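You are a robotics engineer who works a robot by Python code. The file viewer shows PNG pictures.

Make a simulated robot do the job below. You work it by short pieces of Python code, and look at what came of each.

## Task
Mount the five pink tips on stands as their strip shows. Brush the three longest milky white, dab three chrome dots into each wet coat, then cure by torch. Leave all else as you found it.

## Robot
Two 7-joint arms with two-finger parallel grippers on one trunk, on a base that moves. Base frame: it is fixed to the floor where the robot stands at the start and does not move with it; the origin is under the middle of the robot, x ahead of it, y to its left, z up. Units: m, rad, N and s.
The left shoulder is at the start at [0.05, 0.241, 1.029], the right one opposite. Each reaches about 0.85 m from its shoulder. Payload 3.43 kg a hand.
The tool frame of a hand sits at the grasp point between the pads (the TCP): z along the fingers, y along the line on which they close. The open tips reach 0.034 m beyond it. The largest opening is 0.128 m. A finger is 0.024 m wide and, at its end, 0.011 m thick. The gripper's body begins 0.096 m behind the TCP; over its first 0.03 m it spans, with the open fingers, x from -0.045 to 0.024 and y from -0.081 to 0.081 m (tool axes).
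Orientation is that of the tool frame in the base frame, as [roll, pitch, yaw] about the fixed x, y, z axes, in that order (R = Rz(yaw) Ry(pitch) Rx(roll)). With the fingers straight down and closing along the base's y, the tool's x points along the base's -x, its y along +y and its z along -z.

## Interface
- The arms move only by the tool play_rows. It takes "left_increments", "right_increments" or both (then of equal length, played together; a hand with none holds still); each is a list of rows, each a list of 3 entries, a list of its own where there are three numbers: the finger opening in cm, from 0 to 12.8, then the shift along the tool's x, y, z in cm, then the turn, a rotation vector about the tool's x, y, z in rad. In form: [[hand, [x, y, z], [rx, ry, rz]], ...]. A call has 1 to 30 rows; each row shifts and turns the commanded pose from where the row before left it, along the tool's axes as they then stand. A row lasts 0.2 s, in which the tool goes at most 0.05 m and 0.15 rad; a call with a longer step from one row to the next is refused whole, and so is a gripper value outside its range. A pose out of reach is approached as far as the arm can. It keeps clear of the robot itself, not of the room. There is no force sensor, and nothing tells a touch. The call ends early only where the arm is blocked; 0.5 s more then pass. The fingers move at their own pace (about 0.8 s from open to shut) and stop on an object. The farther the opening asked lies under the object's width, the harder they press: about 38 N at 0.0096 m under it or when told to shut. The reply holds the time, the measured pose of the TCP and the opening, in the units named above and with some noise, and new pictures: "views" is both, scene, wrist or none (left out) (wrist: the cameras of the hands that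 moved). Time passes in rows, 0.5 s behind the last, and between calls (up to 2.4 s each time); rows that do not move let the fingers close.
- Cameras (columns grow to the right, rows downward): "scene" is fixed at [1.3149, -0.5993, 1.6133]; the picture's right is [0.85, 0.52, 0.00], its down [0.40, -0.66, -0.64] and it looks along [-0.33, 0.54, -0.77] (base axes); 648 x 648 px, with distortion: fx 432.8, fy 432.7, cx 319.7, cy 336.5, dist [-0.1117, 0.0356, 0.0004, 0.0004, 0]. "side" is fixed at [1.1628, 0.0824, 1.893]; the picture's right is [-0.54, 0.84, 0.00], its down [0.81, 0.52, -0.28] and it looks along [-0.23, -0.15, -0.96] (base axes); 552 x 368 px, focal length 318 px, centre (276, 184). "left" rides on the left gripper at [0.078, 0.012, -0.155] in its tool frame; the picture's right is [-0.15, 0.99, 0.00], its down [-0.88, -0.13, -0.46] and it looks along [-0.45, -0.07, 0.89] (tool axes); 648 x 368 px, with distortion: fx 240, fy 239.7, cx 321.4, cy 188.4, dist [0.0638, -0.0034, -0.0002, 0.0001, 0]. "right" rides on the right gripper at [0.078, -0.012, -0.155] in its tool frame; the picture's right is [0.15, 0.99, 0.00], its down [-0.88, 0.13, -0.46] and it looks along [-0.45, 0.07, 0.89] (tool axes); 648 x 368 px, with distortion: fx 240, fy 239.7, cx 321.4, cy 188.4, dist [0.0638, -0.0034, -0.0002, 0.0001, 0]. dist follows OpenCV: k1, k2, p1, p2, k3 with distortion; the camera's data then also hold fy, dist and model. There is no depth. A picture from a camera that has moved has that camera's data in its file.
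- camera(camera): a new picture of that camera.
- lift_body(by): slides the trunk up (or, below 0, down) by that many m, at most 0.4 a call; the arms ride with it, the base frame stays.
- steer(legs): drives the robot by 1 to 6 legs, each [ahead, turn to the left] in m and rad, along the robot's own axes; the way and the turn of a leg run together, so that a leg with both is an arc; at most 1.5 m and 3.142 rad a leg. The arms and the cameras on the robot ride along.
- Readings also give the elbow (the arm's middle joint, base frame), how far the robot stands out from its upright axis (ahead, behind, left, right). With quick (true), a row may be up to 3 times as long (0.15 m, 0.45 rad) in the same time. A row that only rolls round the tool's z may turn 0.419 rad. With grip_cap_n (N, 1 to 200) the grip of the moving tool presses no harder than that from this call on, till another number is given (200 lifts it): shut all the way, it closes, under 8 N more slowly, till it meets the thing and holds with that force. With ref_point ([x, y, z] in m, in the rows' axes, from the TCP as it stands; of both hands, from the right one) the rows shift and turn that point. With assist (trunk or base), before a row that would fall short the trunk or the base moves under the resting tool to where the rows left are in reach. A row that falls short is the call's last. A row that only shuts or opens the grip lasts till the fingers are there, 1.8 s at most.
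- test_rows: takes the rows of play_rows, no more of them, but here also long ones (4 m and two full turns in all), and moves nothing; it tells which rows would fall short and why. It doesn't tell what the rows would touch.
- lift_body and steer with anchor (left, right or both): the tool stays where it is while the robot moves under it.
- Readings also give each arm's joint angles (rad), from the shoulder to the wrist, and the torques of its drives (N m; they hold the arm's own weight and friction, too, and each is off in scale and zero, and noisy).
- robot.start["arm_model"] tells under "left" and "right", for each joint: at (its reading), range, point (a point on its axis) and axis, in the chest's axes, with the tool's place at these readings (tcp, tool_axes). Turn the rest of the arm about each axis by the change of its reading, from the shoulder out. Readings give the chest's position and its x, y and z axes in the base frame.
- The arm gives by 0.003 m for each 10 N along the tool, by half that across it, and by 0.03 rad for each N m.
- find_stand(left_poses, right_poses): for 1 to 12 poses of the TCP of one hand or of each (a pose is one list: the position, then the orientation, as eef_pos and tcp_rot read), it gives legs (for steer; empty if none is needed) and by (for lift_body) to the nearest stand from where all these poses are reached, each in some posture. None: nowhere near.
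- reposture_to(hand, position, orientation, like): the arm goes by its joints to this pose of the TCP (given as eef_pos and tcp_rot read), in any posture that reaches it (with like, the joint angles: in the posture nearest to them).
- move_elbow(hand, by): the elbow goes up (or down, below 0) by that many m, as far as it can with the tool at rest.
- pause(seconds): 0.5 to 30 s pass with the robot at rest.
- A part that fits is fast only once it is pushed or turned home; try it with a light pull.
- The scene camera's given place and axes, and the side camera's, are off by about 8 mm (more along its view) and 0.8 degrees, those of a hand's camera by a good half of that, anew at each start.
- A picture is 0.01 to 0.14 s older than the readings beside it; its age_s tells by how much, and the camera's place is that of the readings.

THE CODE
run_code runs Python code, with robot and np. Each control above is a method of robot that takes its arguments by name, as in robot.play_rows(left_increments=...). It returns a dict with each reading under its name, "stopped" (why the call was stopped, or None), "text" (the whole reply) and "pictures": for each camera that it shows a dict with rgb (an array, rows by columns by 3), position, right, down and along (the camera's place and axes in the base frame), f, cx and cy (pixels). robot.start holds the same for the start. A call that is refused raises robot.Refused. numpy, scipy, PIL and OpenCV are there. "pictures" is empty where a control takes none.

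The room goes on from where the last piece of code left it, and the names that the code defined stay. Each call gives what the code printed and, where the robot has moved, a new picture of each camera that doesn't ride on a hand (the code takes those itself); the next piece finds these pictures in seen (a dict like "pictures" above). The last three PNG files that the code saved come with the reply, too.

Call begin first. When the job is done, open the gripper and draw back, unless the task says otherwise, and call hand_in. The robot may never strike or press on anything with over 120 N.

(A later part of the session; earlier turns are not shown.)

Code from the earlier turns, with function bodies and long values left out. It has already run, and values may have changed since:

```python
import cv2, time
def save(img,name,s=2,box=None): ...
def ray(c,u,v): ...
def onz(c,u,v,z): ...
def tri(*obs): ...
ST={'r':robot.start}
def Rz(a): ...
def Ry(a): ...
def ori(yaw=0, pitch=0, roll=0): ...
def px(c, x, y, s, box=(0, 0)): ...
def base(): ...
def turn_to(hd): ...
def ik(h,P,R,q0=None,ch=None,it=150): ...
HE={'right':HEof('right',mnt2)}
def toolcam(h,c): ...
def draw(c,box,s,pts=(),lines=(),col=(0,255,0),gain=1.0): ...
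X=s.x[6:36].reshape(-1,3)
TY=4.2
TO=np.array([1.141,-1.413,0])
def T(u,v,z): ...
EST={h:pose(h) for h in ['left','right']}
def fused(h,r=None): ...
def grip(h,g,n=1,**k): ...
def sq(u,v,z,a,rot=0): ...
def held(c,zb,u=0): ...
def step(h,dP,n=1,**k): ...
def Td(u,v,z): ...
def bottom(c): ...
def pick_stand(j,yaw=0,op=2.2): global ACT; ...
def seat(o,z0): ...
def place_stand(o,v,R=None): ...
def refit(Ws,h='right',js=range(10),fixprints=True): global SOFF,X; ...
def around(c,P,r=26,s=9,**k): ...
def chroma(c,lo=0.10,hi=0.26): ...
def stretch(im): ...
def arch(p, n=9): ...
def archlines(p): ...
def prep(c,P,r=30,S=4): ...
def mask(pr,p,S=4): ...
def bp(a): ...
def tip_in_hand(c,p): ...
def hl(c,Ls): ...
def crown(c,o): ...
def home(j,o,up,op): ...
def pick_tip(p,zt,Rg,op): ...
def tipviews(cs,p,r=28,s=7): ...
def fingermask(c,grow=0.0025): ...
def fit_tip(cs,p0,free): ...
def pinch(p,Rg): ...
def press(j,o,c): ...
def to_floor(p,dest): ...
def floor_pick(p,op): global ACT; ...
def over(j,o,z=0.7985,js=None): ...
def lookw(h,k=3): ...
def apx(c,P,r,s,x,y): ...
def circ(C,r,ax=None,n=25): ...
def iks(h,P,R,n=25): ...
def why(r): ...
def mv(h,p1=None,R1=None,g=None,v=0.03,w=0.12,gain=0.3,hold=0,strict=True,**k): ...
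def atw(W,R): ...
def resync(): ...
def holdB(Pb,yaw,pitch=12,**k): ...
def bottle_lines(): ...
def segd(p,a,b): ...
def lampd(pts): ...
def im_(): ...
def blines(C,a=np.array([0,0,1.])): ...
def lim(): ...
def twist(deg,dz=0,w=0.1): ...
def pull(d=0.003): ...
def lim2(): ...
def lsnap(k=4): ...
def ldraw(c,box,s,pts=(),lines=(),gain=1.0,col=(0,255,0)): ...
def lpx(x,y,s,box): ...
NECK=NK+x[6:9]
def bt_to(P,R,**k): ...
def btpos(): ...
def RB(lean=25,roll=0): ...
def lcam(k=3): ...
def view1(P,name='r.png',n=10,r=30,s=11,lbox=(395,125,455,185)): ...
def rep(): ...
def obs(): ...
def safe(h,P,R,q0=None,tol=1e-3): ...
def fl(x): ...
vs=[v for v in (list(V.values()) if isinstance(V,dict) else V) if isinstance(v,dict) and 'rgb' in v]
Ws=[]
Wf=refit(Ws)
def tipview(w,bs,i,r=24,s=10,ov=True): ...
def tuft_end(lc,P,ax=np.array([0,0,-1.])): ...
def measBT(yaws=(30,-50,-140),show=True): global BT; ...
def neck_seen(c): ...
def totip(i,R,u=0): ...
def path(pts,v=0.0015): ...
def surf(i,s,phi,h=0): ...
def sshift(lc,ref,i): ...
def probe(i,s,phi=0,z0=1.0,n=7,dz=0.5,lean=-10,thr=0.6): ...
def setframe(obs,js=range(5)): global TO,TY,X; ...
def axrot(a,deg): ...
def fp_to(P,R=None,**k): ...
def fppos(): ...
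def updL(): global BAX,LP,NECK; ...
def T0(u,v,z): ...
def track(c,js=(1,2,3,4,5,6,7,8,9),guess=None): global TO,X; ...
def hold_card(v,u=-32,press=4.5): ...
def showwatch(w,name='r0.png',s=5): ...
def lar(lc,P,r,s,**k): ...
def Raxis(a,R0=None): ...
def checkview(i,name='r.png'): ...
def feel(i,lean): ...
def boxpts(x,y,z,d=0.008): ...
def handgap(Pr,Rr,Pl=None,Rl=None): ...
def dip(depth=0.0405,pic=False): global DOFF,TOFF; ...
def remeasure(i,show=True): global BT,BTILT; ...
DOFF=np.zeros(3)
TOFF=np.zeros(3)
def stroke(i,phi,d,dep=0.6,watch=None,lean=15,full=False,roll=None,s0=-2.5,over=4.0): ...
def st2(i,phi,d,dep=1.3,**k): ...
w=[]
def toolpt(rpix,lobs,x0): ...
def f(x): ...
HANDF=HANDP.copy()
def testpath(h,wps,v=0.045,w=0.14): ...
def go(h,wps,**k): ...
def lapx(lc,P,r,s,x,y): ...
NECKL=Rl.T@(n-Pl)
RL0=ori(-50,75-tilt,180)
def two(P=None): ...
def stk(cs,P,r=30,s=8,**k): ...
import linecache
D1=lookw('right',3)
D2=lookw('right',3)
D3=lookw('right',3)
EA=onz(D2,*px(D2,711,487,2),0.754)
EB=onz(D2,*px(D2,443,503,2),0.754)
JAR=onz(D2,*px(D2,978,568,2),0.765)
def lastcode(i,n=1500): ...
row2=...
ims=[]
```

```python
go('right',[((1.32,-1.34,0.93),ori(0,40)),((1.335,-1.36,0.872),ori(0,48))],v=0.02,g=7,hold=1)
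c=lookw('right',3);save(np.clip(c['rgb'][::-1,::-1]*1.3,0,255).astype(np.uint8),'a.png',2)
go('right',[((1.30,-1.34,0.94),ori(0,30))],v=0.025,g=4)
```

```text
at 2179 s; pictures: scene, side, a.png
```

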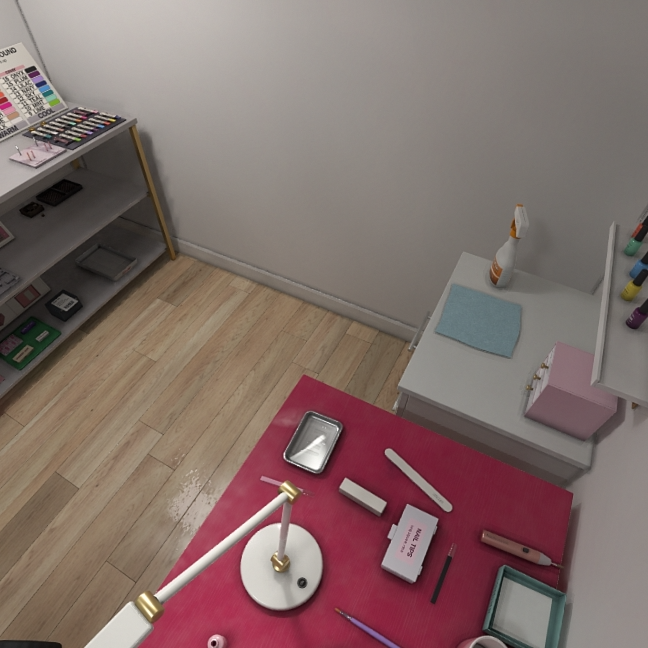

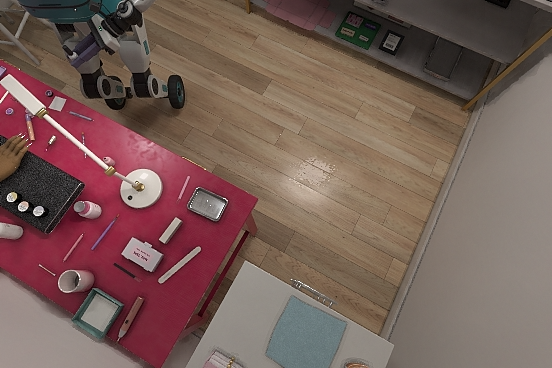

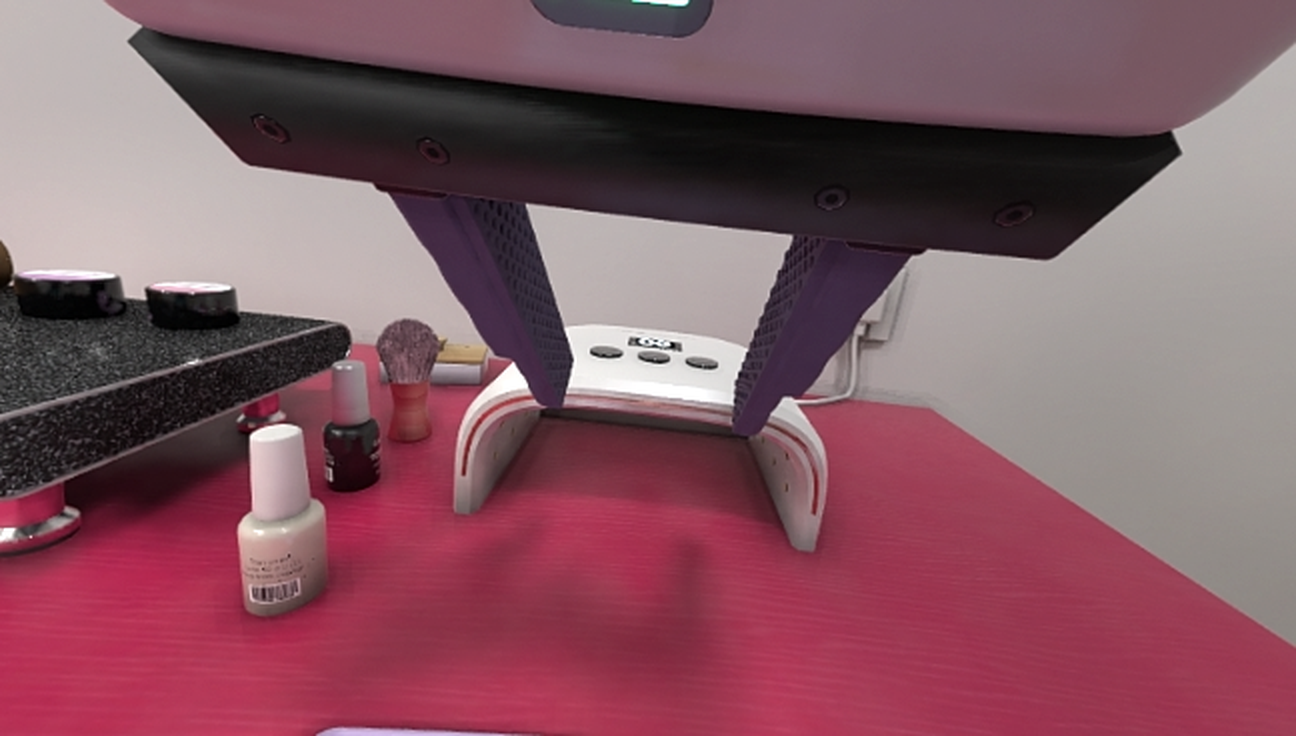

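```python
DOT0=dict(EA=EA.copy(),EB=EB.copy(),JAR=JAR.copy(),base=base())
mv('right',(1.22,-1.25,0.99),ori(15,10),v=0.03)
turn_to(2.6);resync();print(base())
go('right',[(T(20,0,0.89),ori(TY,0))],v=0.03,hold=1)
c=lookw('right',3);TOb,TYb=TO.copy(),TY
save(draw(c,(200,190,450,368),5,pts=list(X)),'a.png',1)
track(c,range(10));print((TO-TOb)*1000,TY-TYb)
```

```text
(array([ 0.7041, -1.1981,  0.    ]), np.float64(2.807493196141034))
frame shift (u,v) mm [1.7 2.5 0. ] turn 1.84 res [0.2 0.2 0.3 0.4 0.4 0.5 0.5 0.4]
frame shift (u,v) mm [1.7 2.5 0. ] turn 1.83 res [0.2 0.2 0.3 0.4 0.5 0.5 0.5 0.4]
[-0.1426  0.8287  0.    ] -0.42034318589162645
at 2185 s; pictures: scene, side, a.png
```

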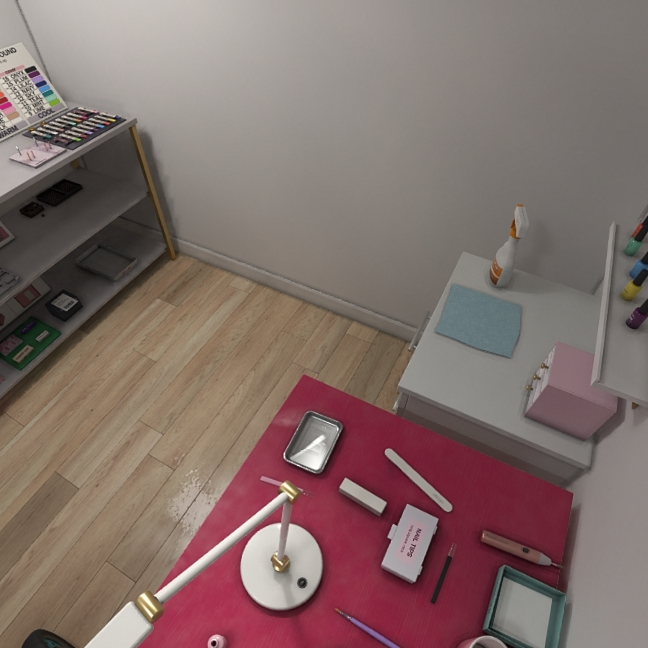

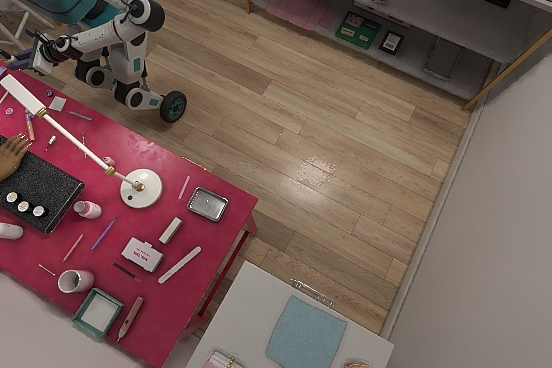

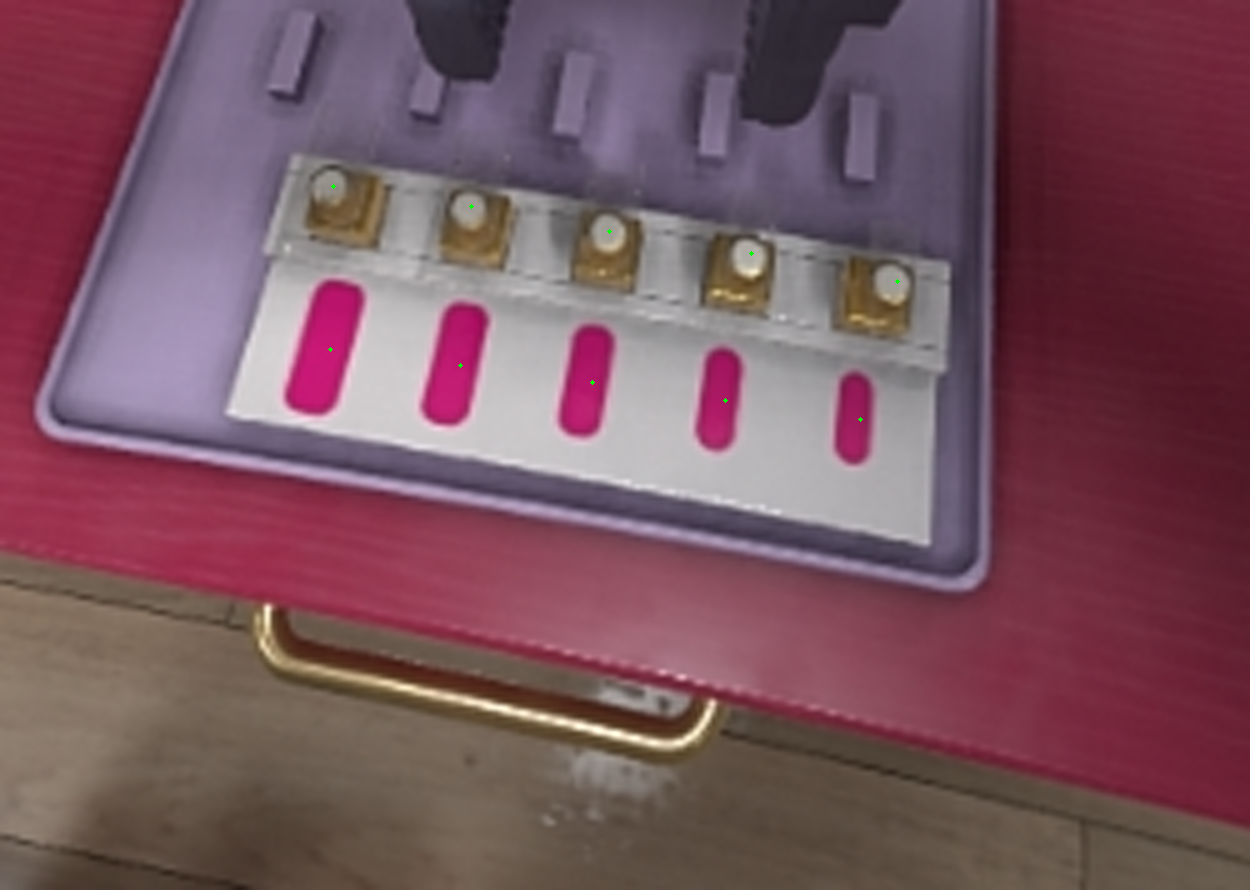

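```python
NKt=np.array([1.22,-1.25,0.92]);PLt=NKt-RL0@NECKL
go('right',[((1.20,-1.42,1.03),ori(-30,0))],v=0.03)
go('left',[((1.15,-1.18,0.95),ori(-52,72.5,180)),(PLt,RL0)],v=0.02,w=0.06,hold=1);updL();print(NECK,BAX)
go('right',[(NECK+[0,-0.04,0.11],ori(-50)),(NECK+[0,0,0.075],ori(-50))],v=0.02,g=4.5,hold=1)
c=lookw('right');lc=lcam(3)
save(np.hstack([around(c,NECK+[0,0,0.015],36,9,pts=[NECK,NECK+BAX*0.033],gain=1.4),lar(lc,NECK+[0,0,0.015],36,9,pts=[NECK,NECK+BAX*0.033],gain=1.4)]),'d.png',1)
```

```text
[ 1.2209 -1.2495  0.9203] [-0.0022  0.0058  1.    ]
at 2194 s; pictures: scene, side, d.png
```

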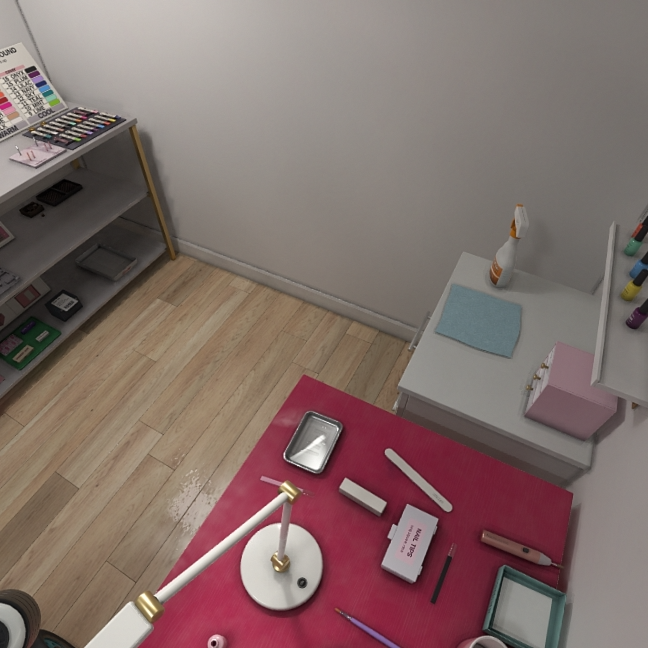

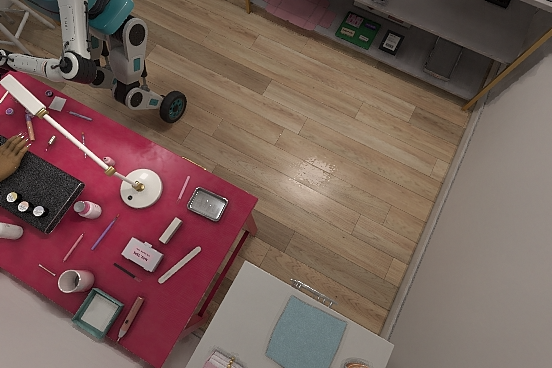

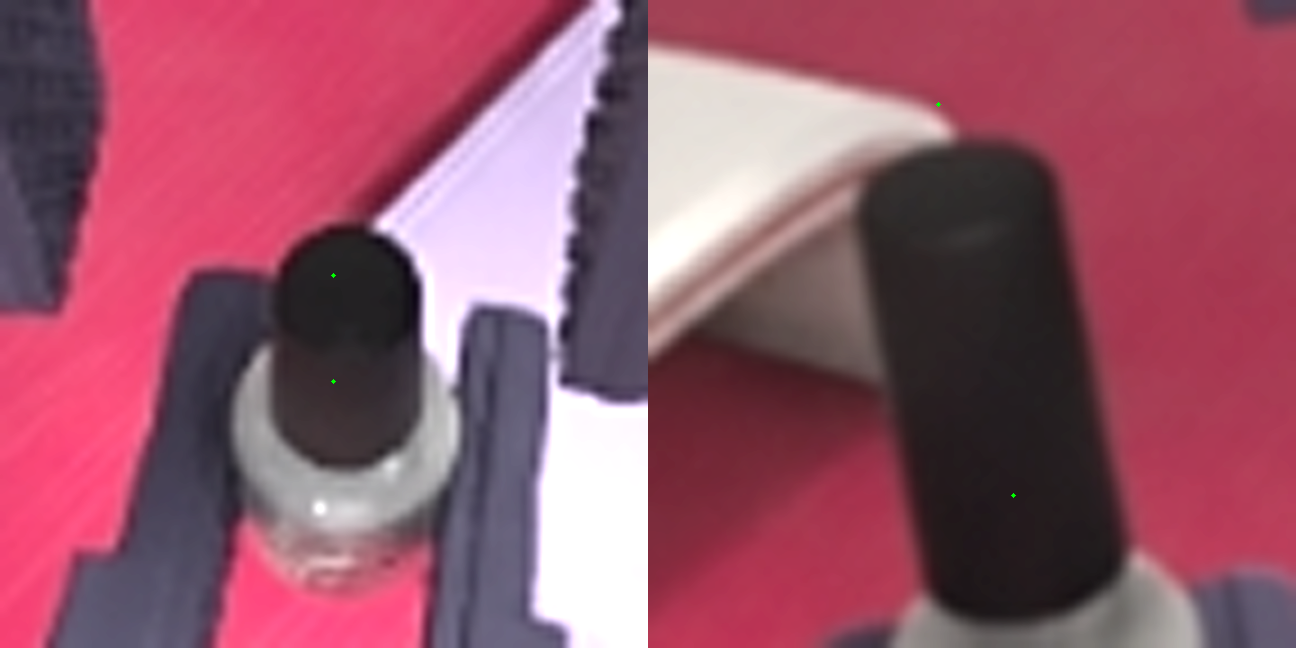

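```python
Pq=NECK+[0,0,0.015]
ct,res=tri(apx(c,Pq,36,9,347,292),lapx(lc,Pq,36,9,310,193));print((ct-NECK)*1000,res)
ct2=onz(c,*apx(c,Pq,36,9,347,292)[1:],ct[2]);print((ct2-NECK)*1000)
PC=np.r_[ct2[:2],NECK[2]+0.0305]
mv('right',PC+[0,0,0.02],ori(-50),v=0.012,hold=1,g=3.6);lookw('right',1)
mv('right',PC,ori(-50),v=0.006,hold=1,gain=0)
ims=[two(NECK+[0,0,0.01])]
grip('right',2.2,2);ims.append(two(NECK+[0,0,0.01]))
print(grip('right',0,3,grip_cap_n=38));ims.append(two(NECK+[0,0,0.01]))
BT=np.array([0,-0.0002,0.0722]);BTILT=0;HANDP=HANDF.copy()
rep();save(np.hstack(ims),'d.png',1.3)
```

```text
[ 0.1337 -1.1752 25.725 ] [0.0006, 0.0006]
[-0.2979 -1.5823 25.725 ]
0.016
[  1.2  -2.1 -40.2] [ -0.5  -1.7 -41.7] [14.59, 0.04, 6.68, -0.58, -0.12, -0.49, 0.03] [1.2124, -1.2388, 0.8915]
at 2201 s; pictures: scene, side, d.png
```

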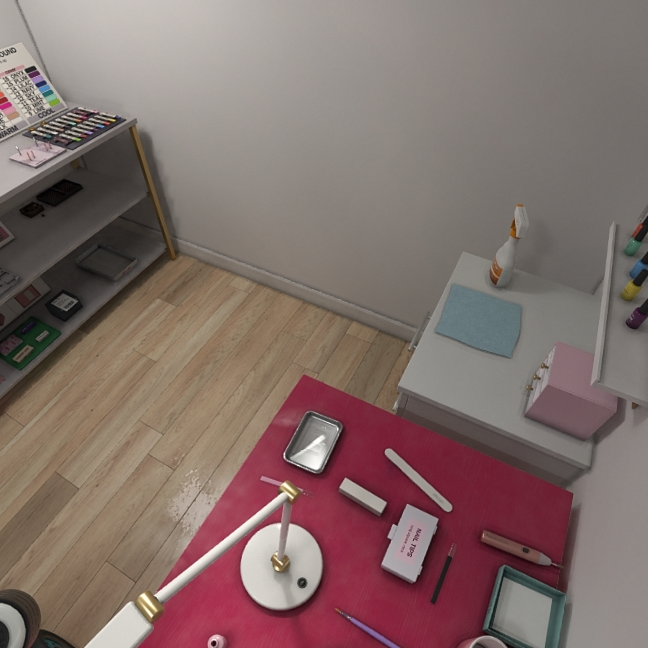

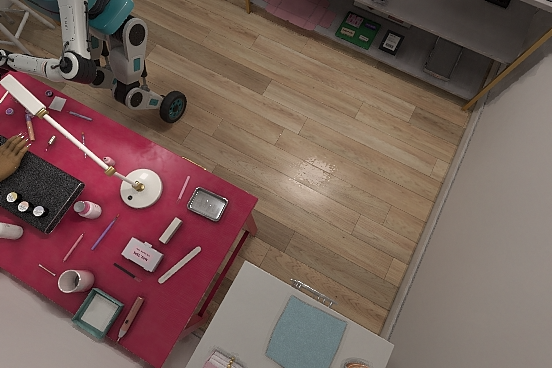

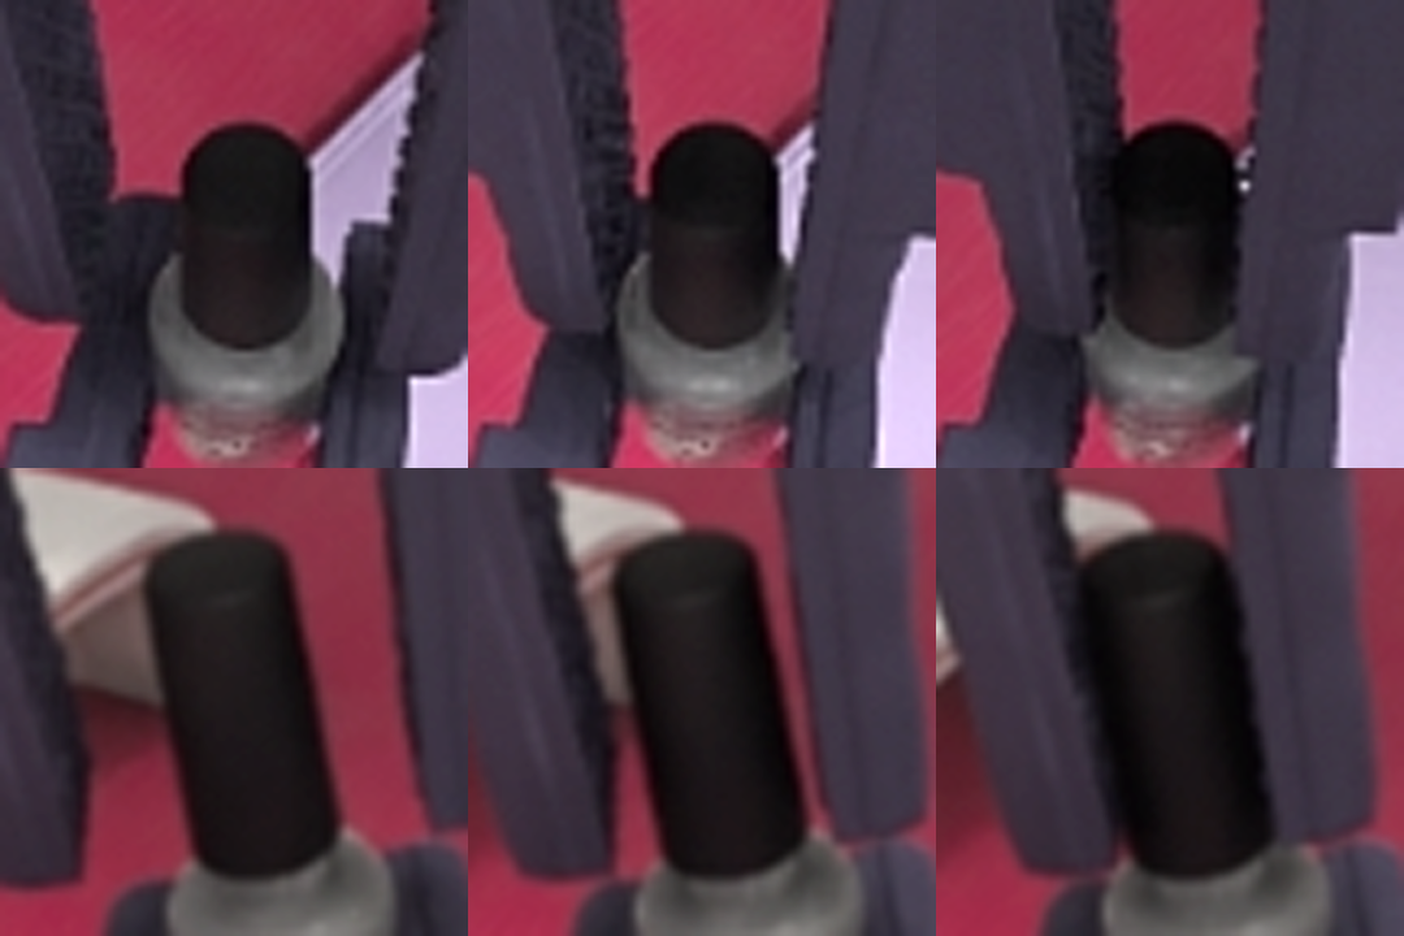

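```python
pull(0.003)
step('right',[0,0,0.03],6);step('right',[0,0,0.022],3)
bt_to(NECK+[0,0,0.016],ori(-50),v=0.01,hold=1)
c1=lookw('right',4);l1=lcam(5)
bt_to(NECK+[0,0,0.016],ori(-5),v=0.01,hold=1)
c2=lookw('right',4);l2=lcam(5)
Pq=NECK+[0,0,0.02]
# camera straight above the neck
R=ori(TY-30,-8);P=NECK+[0,0,0.265]-R@HE['right'][0];print(P,P+R@BT,handgap(P,R))
go('right',[(btpos()+[0,0,0.02]-R@BT,R),(P,R)],v=0.02,hold=1);c3=lookw('right',5)
save(np.vstack([np.hstack([around(c1,Pq,26,9,gain=1.3),lar(l1,Pq,26,9,gain=1.3),around(c3,NECK,26,9,gain=1.5)]),np.hstack([around(c2,Pq,26,9,gain=1.3),lar(l2,Pq,26,9,gain=1.3),around(c3,btpos(),26,9,gain=1.3,pts=[btpos()])])]),'d.png',1)
```

```text
pull: dz R 2.5 dz L -0.3 [ 0.4 -0.4] [ 1.  -0.1]
[ 1.2762 -1.2617  1.0187] [ 1.267  -1.2578  0.9472] 0.08957296489739504
at 2211 s; pictures: scene, side, d.png
```

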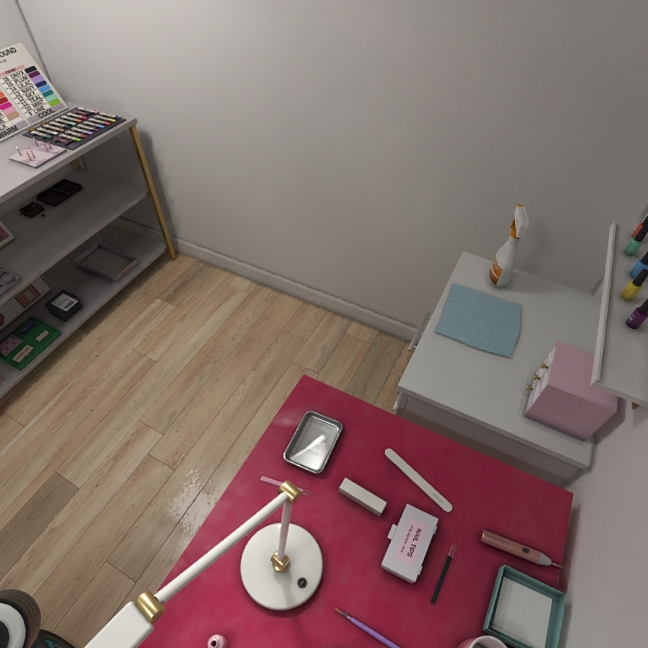

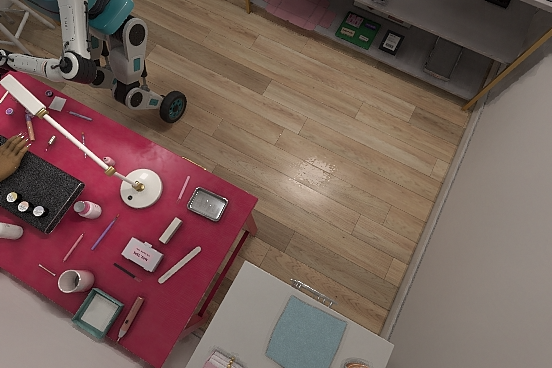

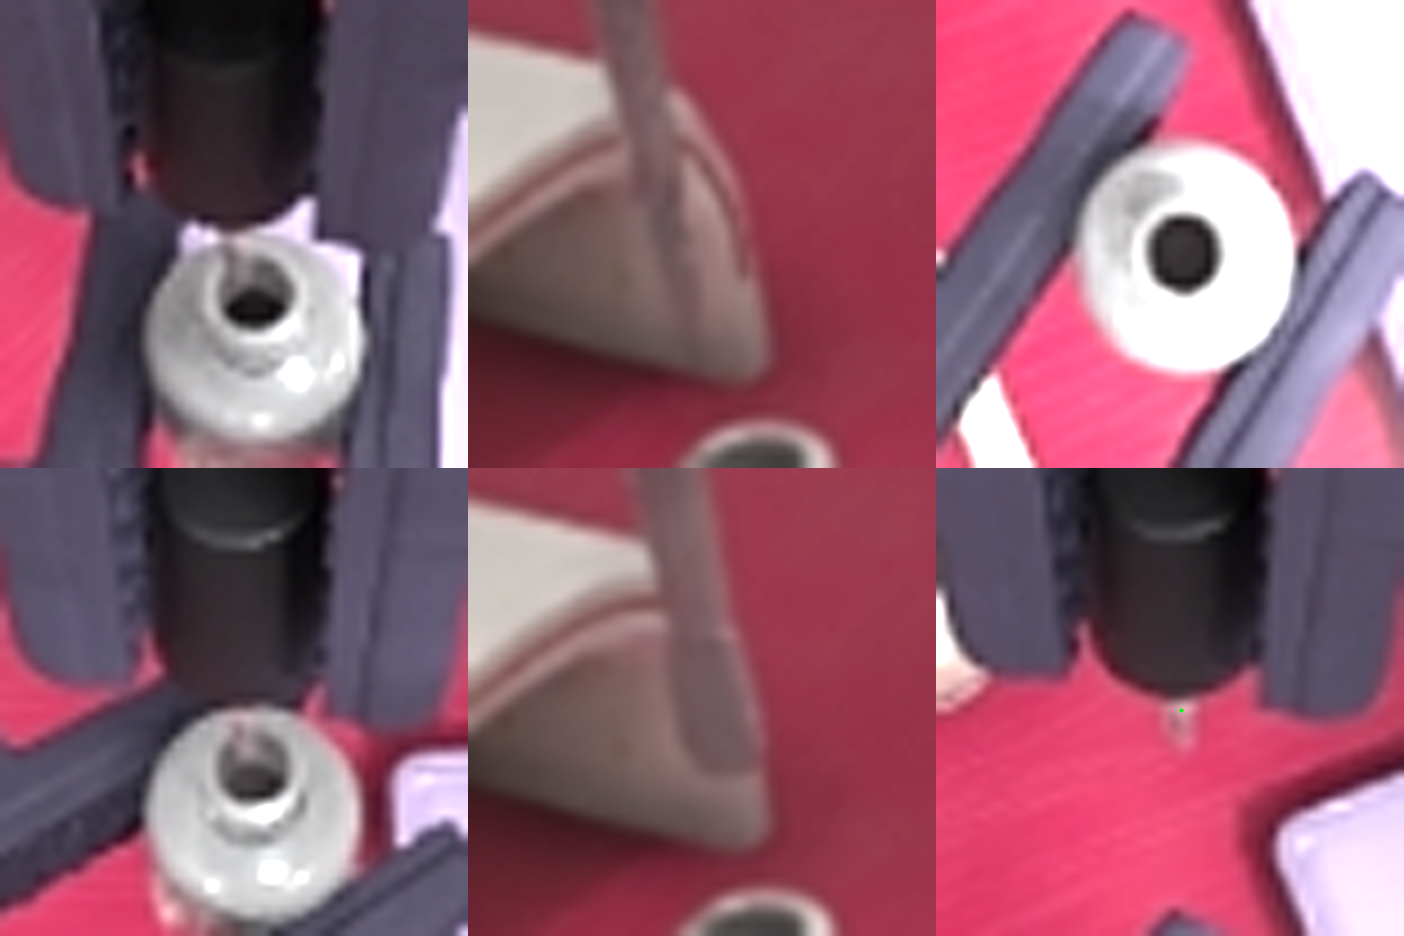

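```python
def toolpt2(obs):
    # obs: list of (camera, u, v, P, R): rays turned into the right tool's frame
    A=np.zeros((3,3));b=np.zeros(3);rs=[]
    for c,u,v,P,R in obs:
        o,r=ray(c,u,v);o=R.T@(o-P);r=R.T@r;M=np.eye(3)-np.outer(r,r);A+=M;b+=M@o;rs.append((o,M))
    p=np.linalg.solve(A,b);return p,[round(float(np.linalg.norm(M@(p-o))),4) for o,M in rs]
bp=c3['Pt']+c3['Rt']@BT
print(toolpt2([apx(c3,bp,26,9,244,280)+(c3['Pt'],c3['Rt']),lapx(l2,Pq,26,9,257,304)+(c2['Pt'],c2['Rt'])]))
print(toolpt2([apx(c3,bp,26,9,244,280)+(c3['Pt'],c3['Rt']),lapx(l1,Pq,26,9,226,345)+(c1['Pt'],c1['Rt'])]))
bt_to(NECK+Rz(-50)@[0,-0.022,0.012],ori(-5),v=0.012,hold=1);c4=lookw('right',4);updL();l4=lcam(5);P4=btpos()
bt_to(NECK+Rz(-50)@[0,-0.022,0.012],ori(-110),v=0.012,hold=1);c5=lookw('right',4);l5=lcam(5);P5=btpos()
save(np.vstack([np.hstack([around(c4,P4,26,10,gain=1.3,pts=[P4]),lar(l4,P4,26,10,gain=1.3,pts=[P4])]),np.hstack([around(c5,P5,26,10,gain=1.3,pts=[P5]),lar(l5,P5,26,10,gain=1.3,pts=[P5])])]),'d.png',1)
```

```text
(array([0.0027, 0.0003, 0.073 ]), [0.0016, 0.0016])
(array([0.0039, 0.0002, 0.0736]), [0.0008, 0.0008])
at 2217 s; pictures: scene, side, d.png
```

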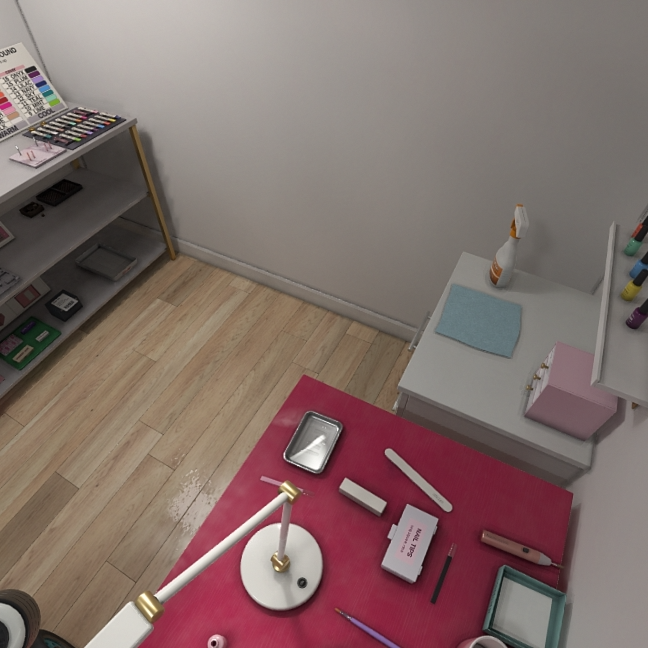

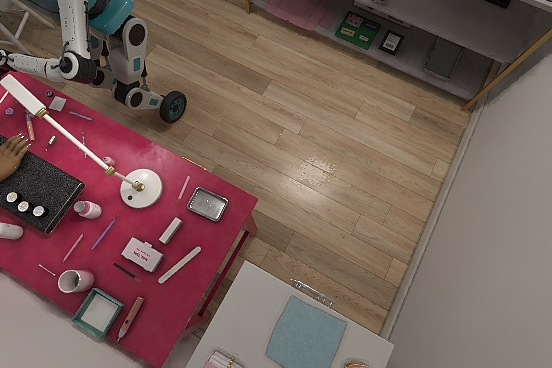

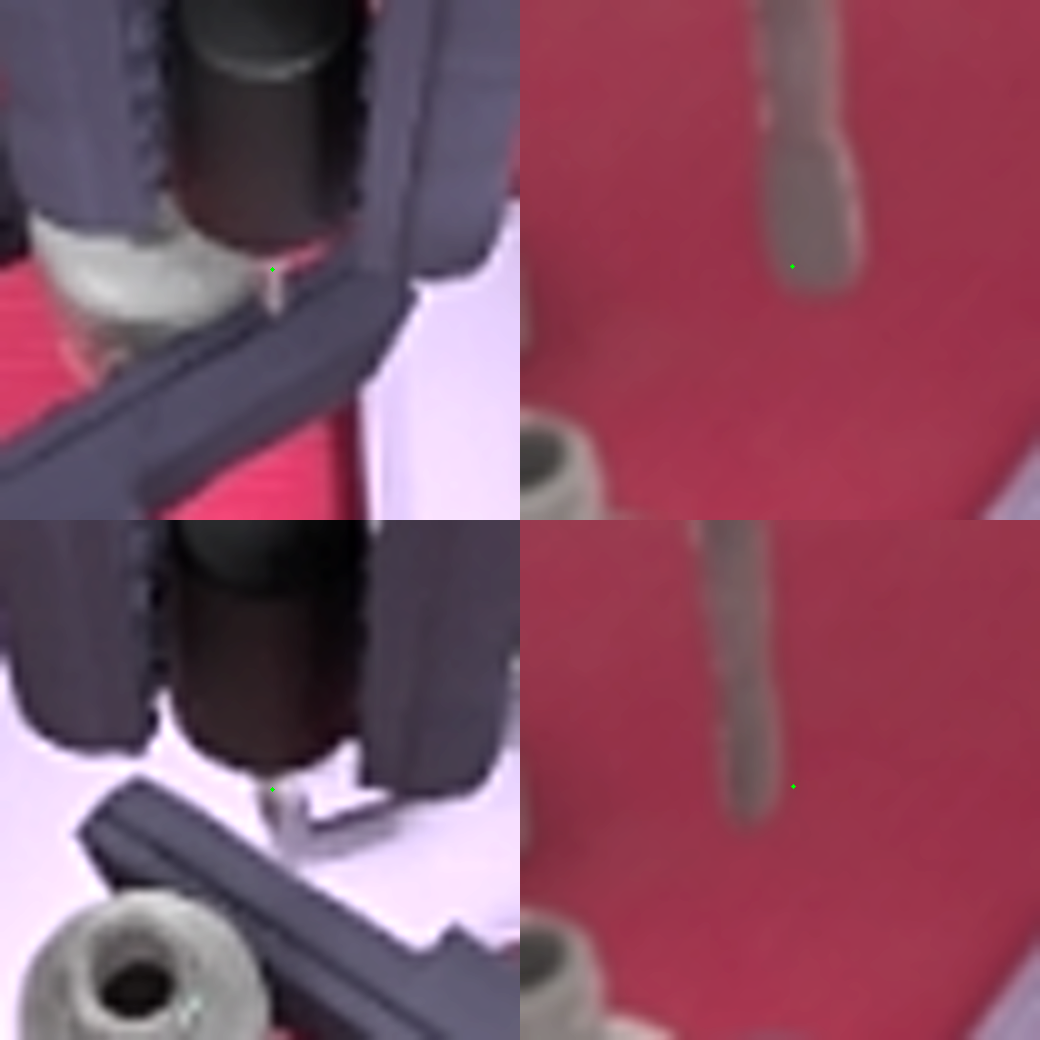

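```python
BT=np.array([0.0023,0.0001,0.073]);BTILT=np.degrees(BT[0]/0.054)
def dip(depth=0.0405,pic=False,yaw=None,stay=False):
    global DOFF,TOFF
    a=BAX;R=Raxis(a,None if yaw is None else ori(yaw))@Ry(-BTILT);P=btpos()
    if P[2]<NECK[2]+0.005: bt_to(np.r_[P[:2],NECK[2]+0.015],EST['right'][1],v=0.02)
    bt_to(NECK+a*0.018,R,v=0.025,hold=1)
    c=lookw('right',2);n=neck_seen(c);assert np.linalg.norm(n-NECK)<0.0033,(n-NECK)
    if pic: save(np.hstack([around(c,NECK,24,10,pts=[n,btpos()]),lar(lcam(2),NECK+a*0.008,24,10,pts=[btpos(),n])]),'d.png',1)
    dep=lambda:(fused('right')[0]+R@BT-n)@a
    bt_to(n+TOFF+a*0.003,R,v=0.008,gain=0)
    for k0,of in enumerate([(0,0),(0,-1),(0,1),(1.2,0),(-1.2,0),(1.2,-1),(1.2,1),(-1.2,1),(-1.2,-1)]):
        o=TOFF+R@np.array([*of,0])*0.001
        if k0: path([n+o+a*0.0015],0.004)
        path([n+o-a*0.004],0.003)
        if dep()<-0.0022: break
    else:
        step('right',a*0.012,2);raise RuntimeError('tuft did not enter')
    TOFF=0.5*TOFF+0.5*o
    path([n+o-a*0.012],0.005)
    # check in the left picture that the stem really stands in the neck
    lc=lcam(1);LASTDIP[:]=[lar(lc,NECK+a*0.004,22,6,pts=[n])]
    if dep()>-0.009: step('right',a*0.02,3);raise RuntimeError('stalled in the neck')
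    o=DOFF
    path([n+o-a*0.031],0.008);path([n+o-a*0.0378],0.003);k=0
    offs=[(1.2,0),(-1.2,0),(0,1.2),(0,-1.2),(1.2,1.2),(-1.2,1.2),(-1.2,-1.2),(1.2,-1.2)]
    while dep()>-0.0362 and k<8:
        o2=DOFF+R@np.array([*offs[k],0])*0.001;path([n+o-a*0.033,n+o2-a*0.033,n+o2-a*0.033,n+o2-a*0.0378],0.003);o=o2;k+=1
    ok=dep()<=-0.0362
    if ok: DOFF=0.3*DOFF+0.7*o;path([n+o-a*depth]*4,0.002)
    print('dip: neck off',((n-NECK)*1000)[:2].round(1),'entry',k0,of,'seat',k,(R.T@o*1000).round(1),'depth %.1f'%(dep()*1000),'t',ST['r']['clock'])
    if not stay: path([n+o-a*0.03,n+TOFF-a*0.012,n+TOFF+a*0.002,n+a*0.014],0.008)
    return n,ok
LASTDIP=[];DOFF=np.zeros(3);TOFF=np.zeros(3)
bt_to(NECK+Rz(-50)@[0,-0.015,0.02],ori(-10),v=0.012)
n,ok=dip(depth=0.0415,pic=True,yaw=-5,stay=True)
save(np.vstack([cv2.resize(LASTDIP[0],(360,360)),two(NECK+[0,0,0.01])]),'e.png',1.3)
```

```text
dip: neck off [-0.3  0.1] entry 0 (0, 0) seat 0 [0. 0. 0.] depth -38.1 t 2227.9
at 2228 s; pictures: scene, side, d.png, e.png
```

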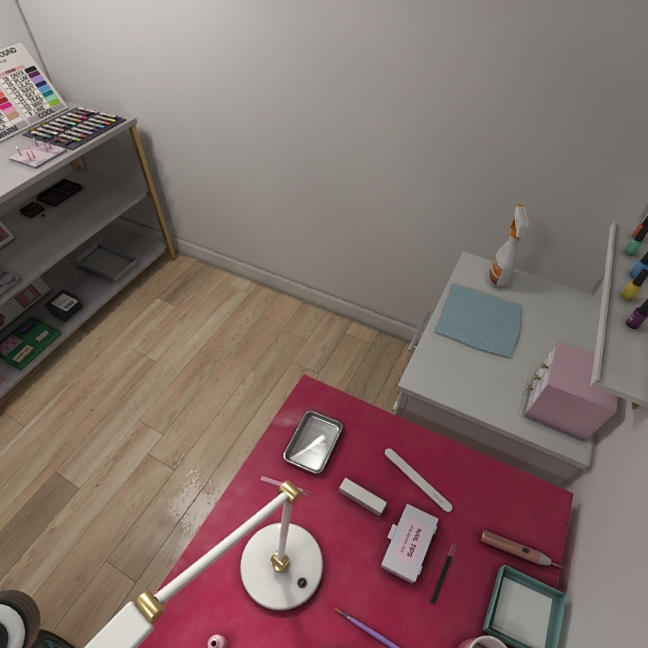

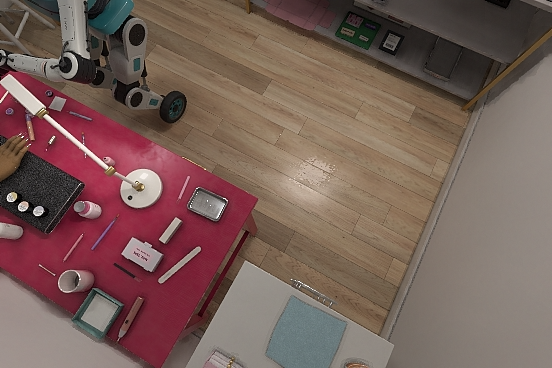

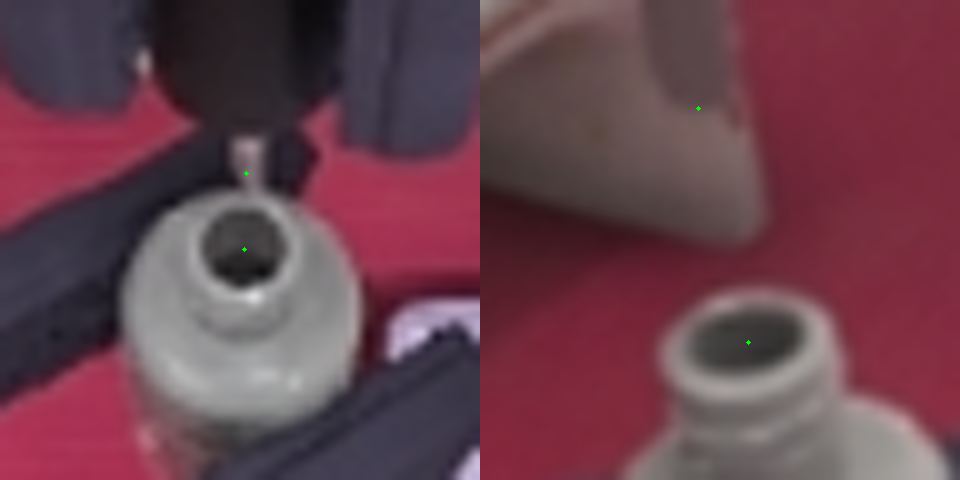

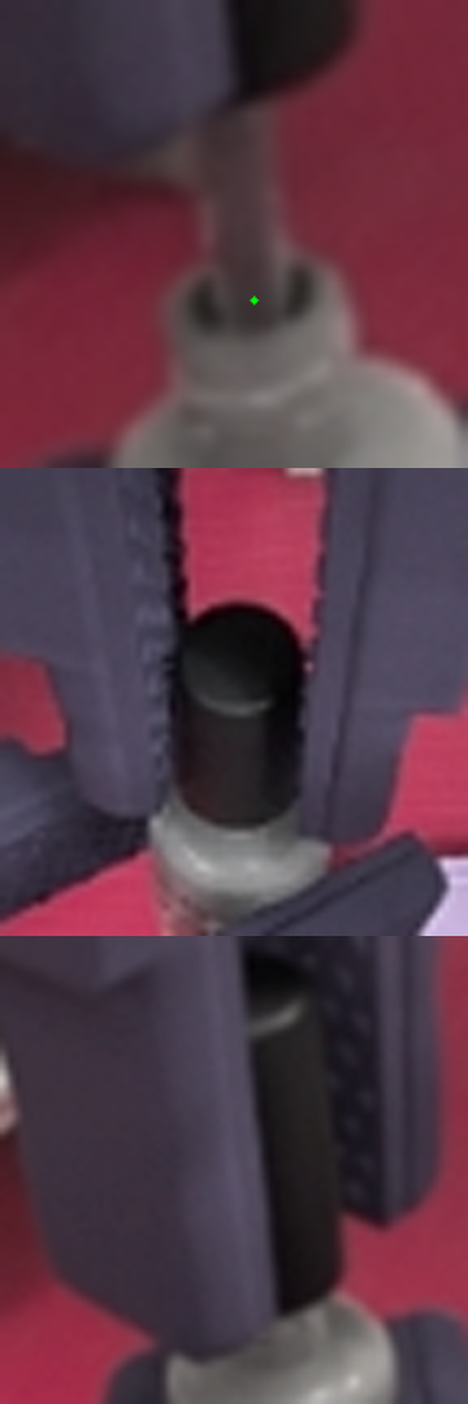

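```python
step('right',[0,0,0.0015]);grip('right',2.0,2);ims=[two(NECK+[0,0,0.01])];grip('right',3.8,2)
mv('right',NECK+[0,0,0.045],EST['right'][1],v=0.006)
mv('right',NECK+[0,0,0.065],ori(-68),v=0.006,hold=1)
updL();c=lookw('right');lc=lcam(3);Pq=NECK+[0,0,0.015]
save(np.hstack([around(c,Pq,36,9,pts=[NECK,NECK+BAX*0.0257],gain=1.4),lar(lc,Pq,36,9,pts=[NECK,NECK+BAX*0.0257],gain=1.4)]),'d.png',1)
```

```text
at 2235 s; pictures: scene, side, d.png
```

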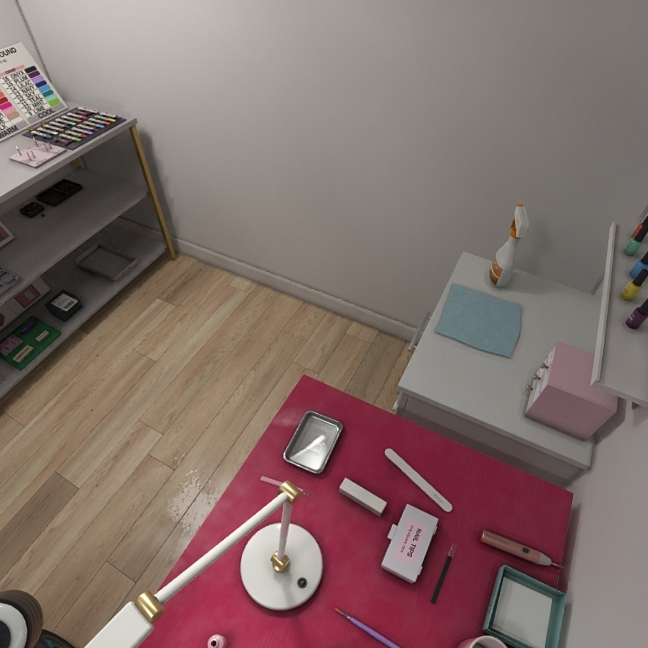

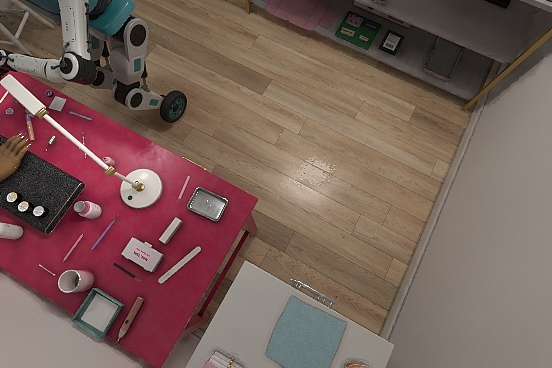

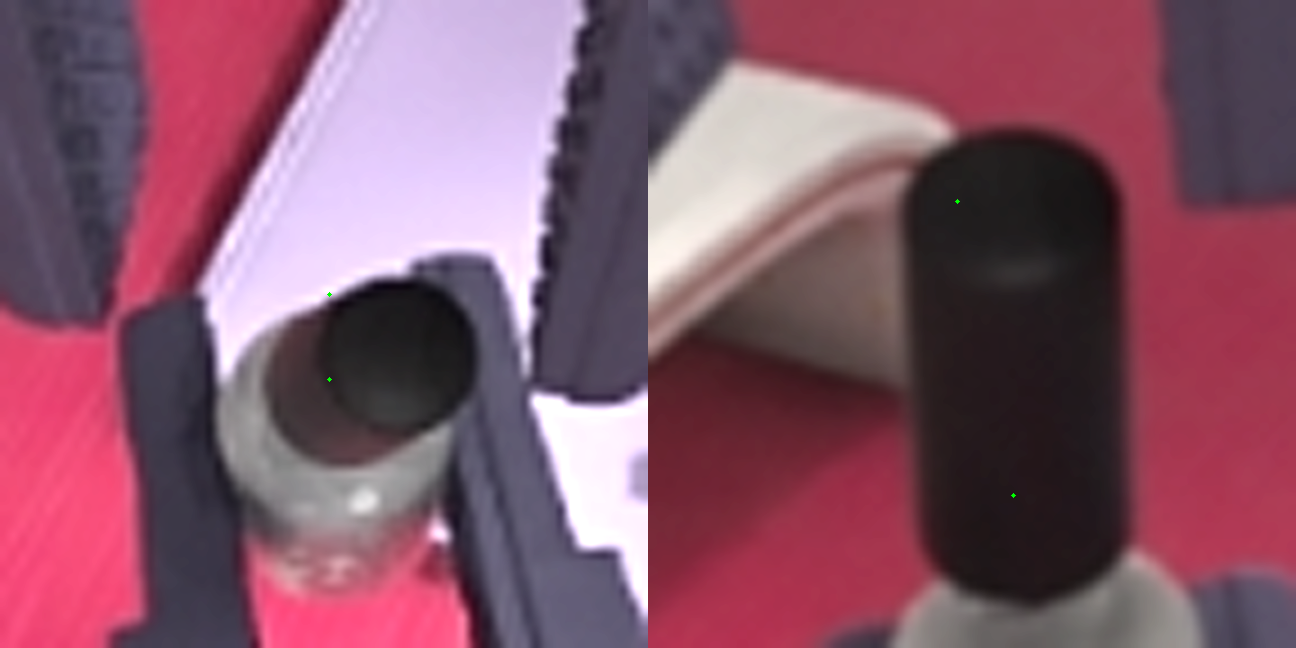

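```python
ct,res=tri(apx(c,Pq,36,9,397,353),lapx(lc,Pq,36,9,364,205));print((ct-NECK)*1000,res)
n0=np.r_[PC[:2],NECK[2]]
mv('right',n0+[0,0,0.065],ori(-110),g=5.0,hold=1)
mv('right',n0+[0,0,0.038],ori(-110),v=0.01,hold=1,gain=0)
for g in (3.6,3.0,2.4,1.95,1.85): grip('right',g,2)
grip('right',3.8,2)
mv('right',n0+[0,0,0.065],ori(-110),v=0.01)
mv('right',n0+[0,0,0.065],ori(-68),v=0.006,hold=1)
updL();c=lookw('right');lc=lcam(3);Pq=NECK+[0,0,0.015]
save(np.hstack([around(c,Pq,36,9,pts=[NECK,NECK+BAX*0.0257],gain=1.4),lar(lc,Pq,36,9,pts=[NECK,NECK+BAX*0.0257],gain=1.4)]),'d.png',1)
```

```text
[-8.9352  3.4178 29.2098] [0.0004, 0.0004]
at 2247 s; pictures: scene, side, d.png
```

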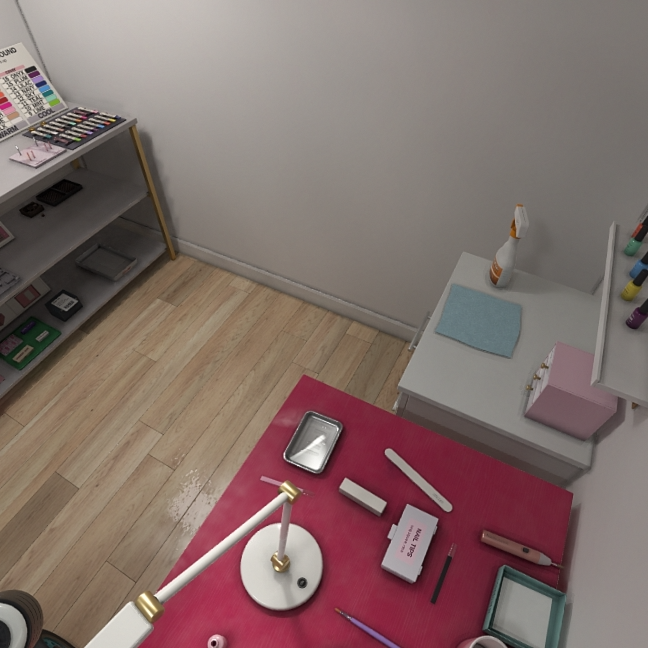

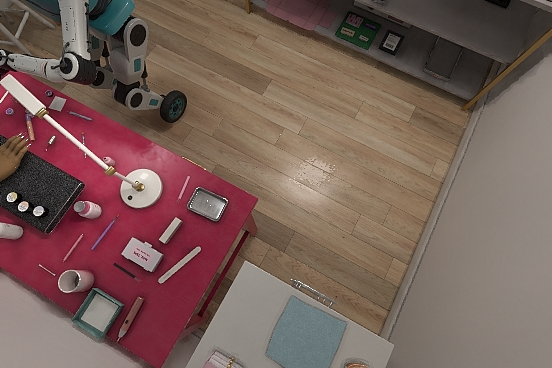

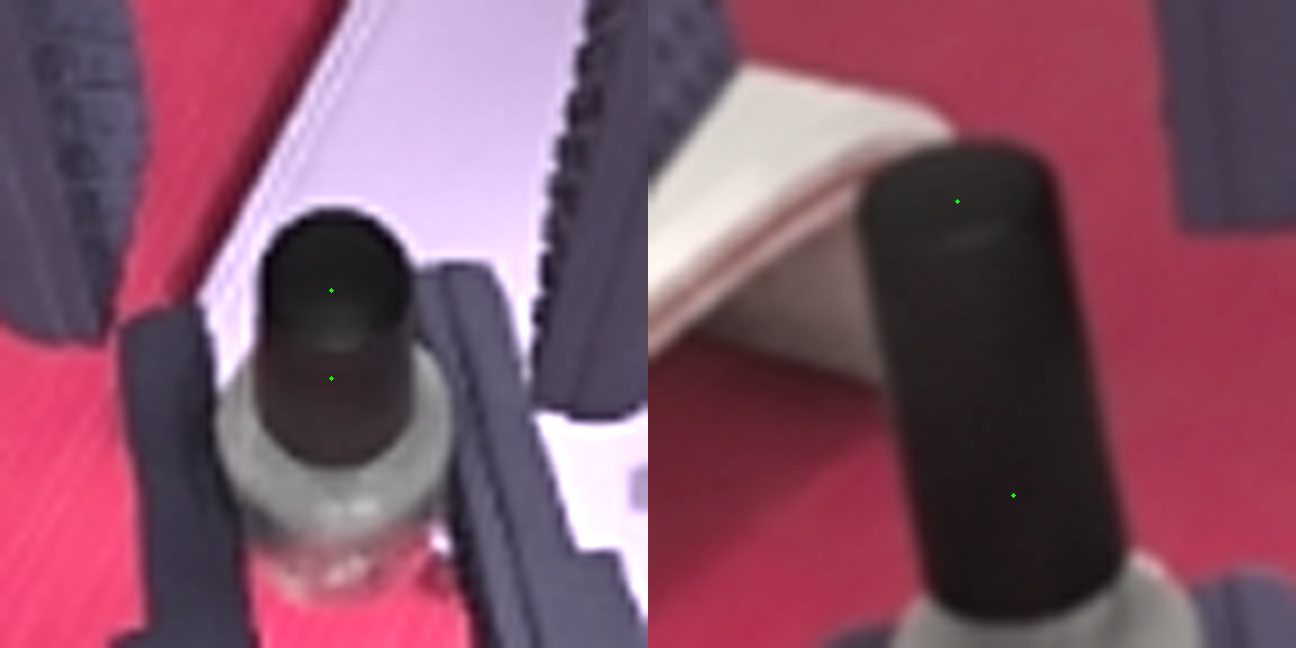

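```python
ct,res=tri(apx(c,Pq,36,9,335,280),lapx(lc,Pq,36,9,310,193));print((ct-NECK)*1000,res)
PC=np.r_[ct[:2],NECK[2]+0.0305]
mv('right',PC+[0,0,0.02],ori(-68),v=0.012,hold=1,g=3.6);lookw('right',1)
mv('right',PC,ori(-68),v=0.006,hold=1,gain=0)
grip('right',2.2,2);print(grip('right',0,3,grip_cap_n=38))
BT=np.array([0,-0.0002,0.0725]);BTILT=0
pull(0.003)
step('right',[0,0,0.03],6);step('right',[0,0,0.022],3)
def two_views(y1=-5,y2=-95,off=(0,-0.022,0.014)):
    global c4,l4,P4,c5,l5,P5
    bt_to(NECK+Rz(-50)@np.array(off),ori(y1),v=0.012,hold=1);c4=lookw('right',4);updL();l4=lcam(5);P4=btpos()
    bt_to(NECK+Rz(-50)@np.array(off),ori(y2),v=0.012,hold=1);c5=lookw('right',4);l5=lcam(5);P5=btpos()
    save(np.vstack([np.hstack([around(c4,P4,26,10,gain=1.3,pts=[P4]),lar(l4,P4,26,10,gain=1.3,pts=[P4])]),np.hstack([around(c5,P5,26,10,gain=1.3,pts=[P5]),lar(l5,P5,26,10,gain=1.3,pts=[P5])])]),'d.png',1)
two_views(-130,-40)
```

```text
[ 0.2876 -0.7566 25.9048] [0.0002, 0.0002]
0.0167
pull: dz R 3.1 dz L 0.7 [ 0.1 -0.1] [-0.6  0.7]
at 2262 s; pictures: scene, side, d.png
```

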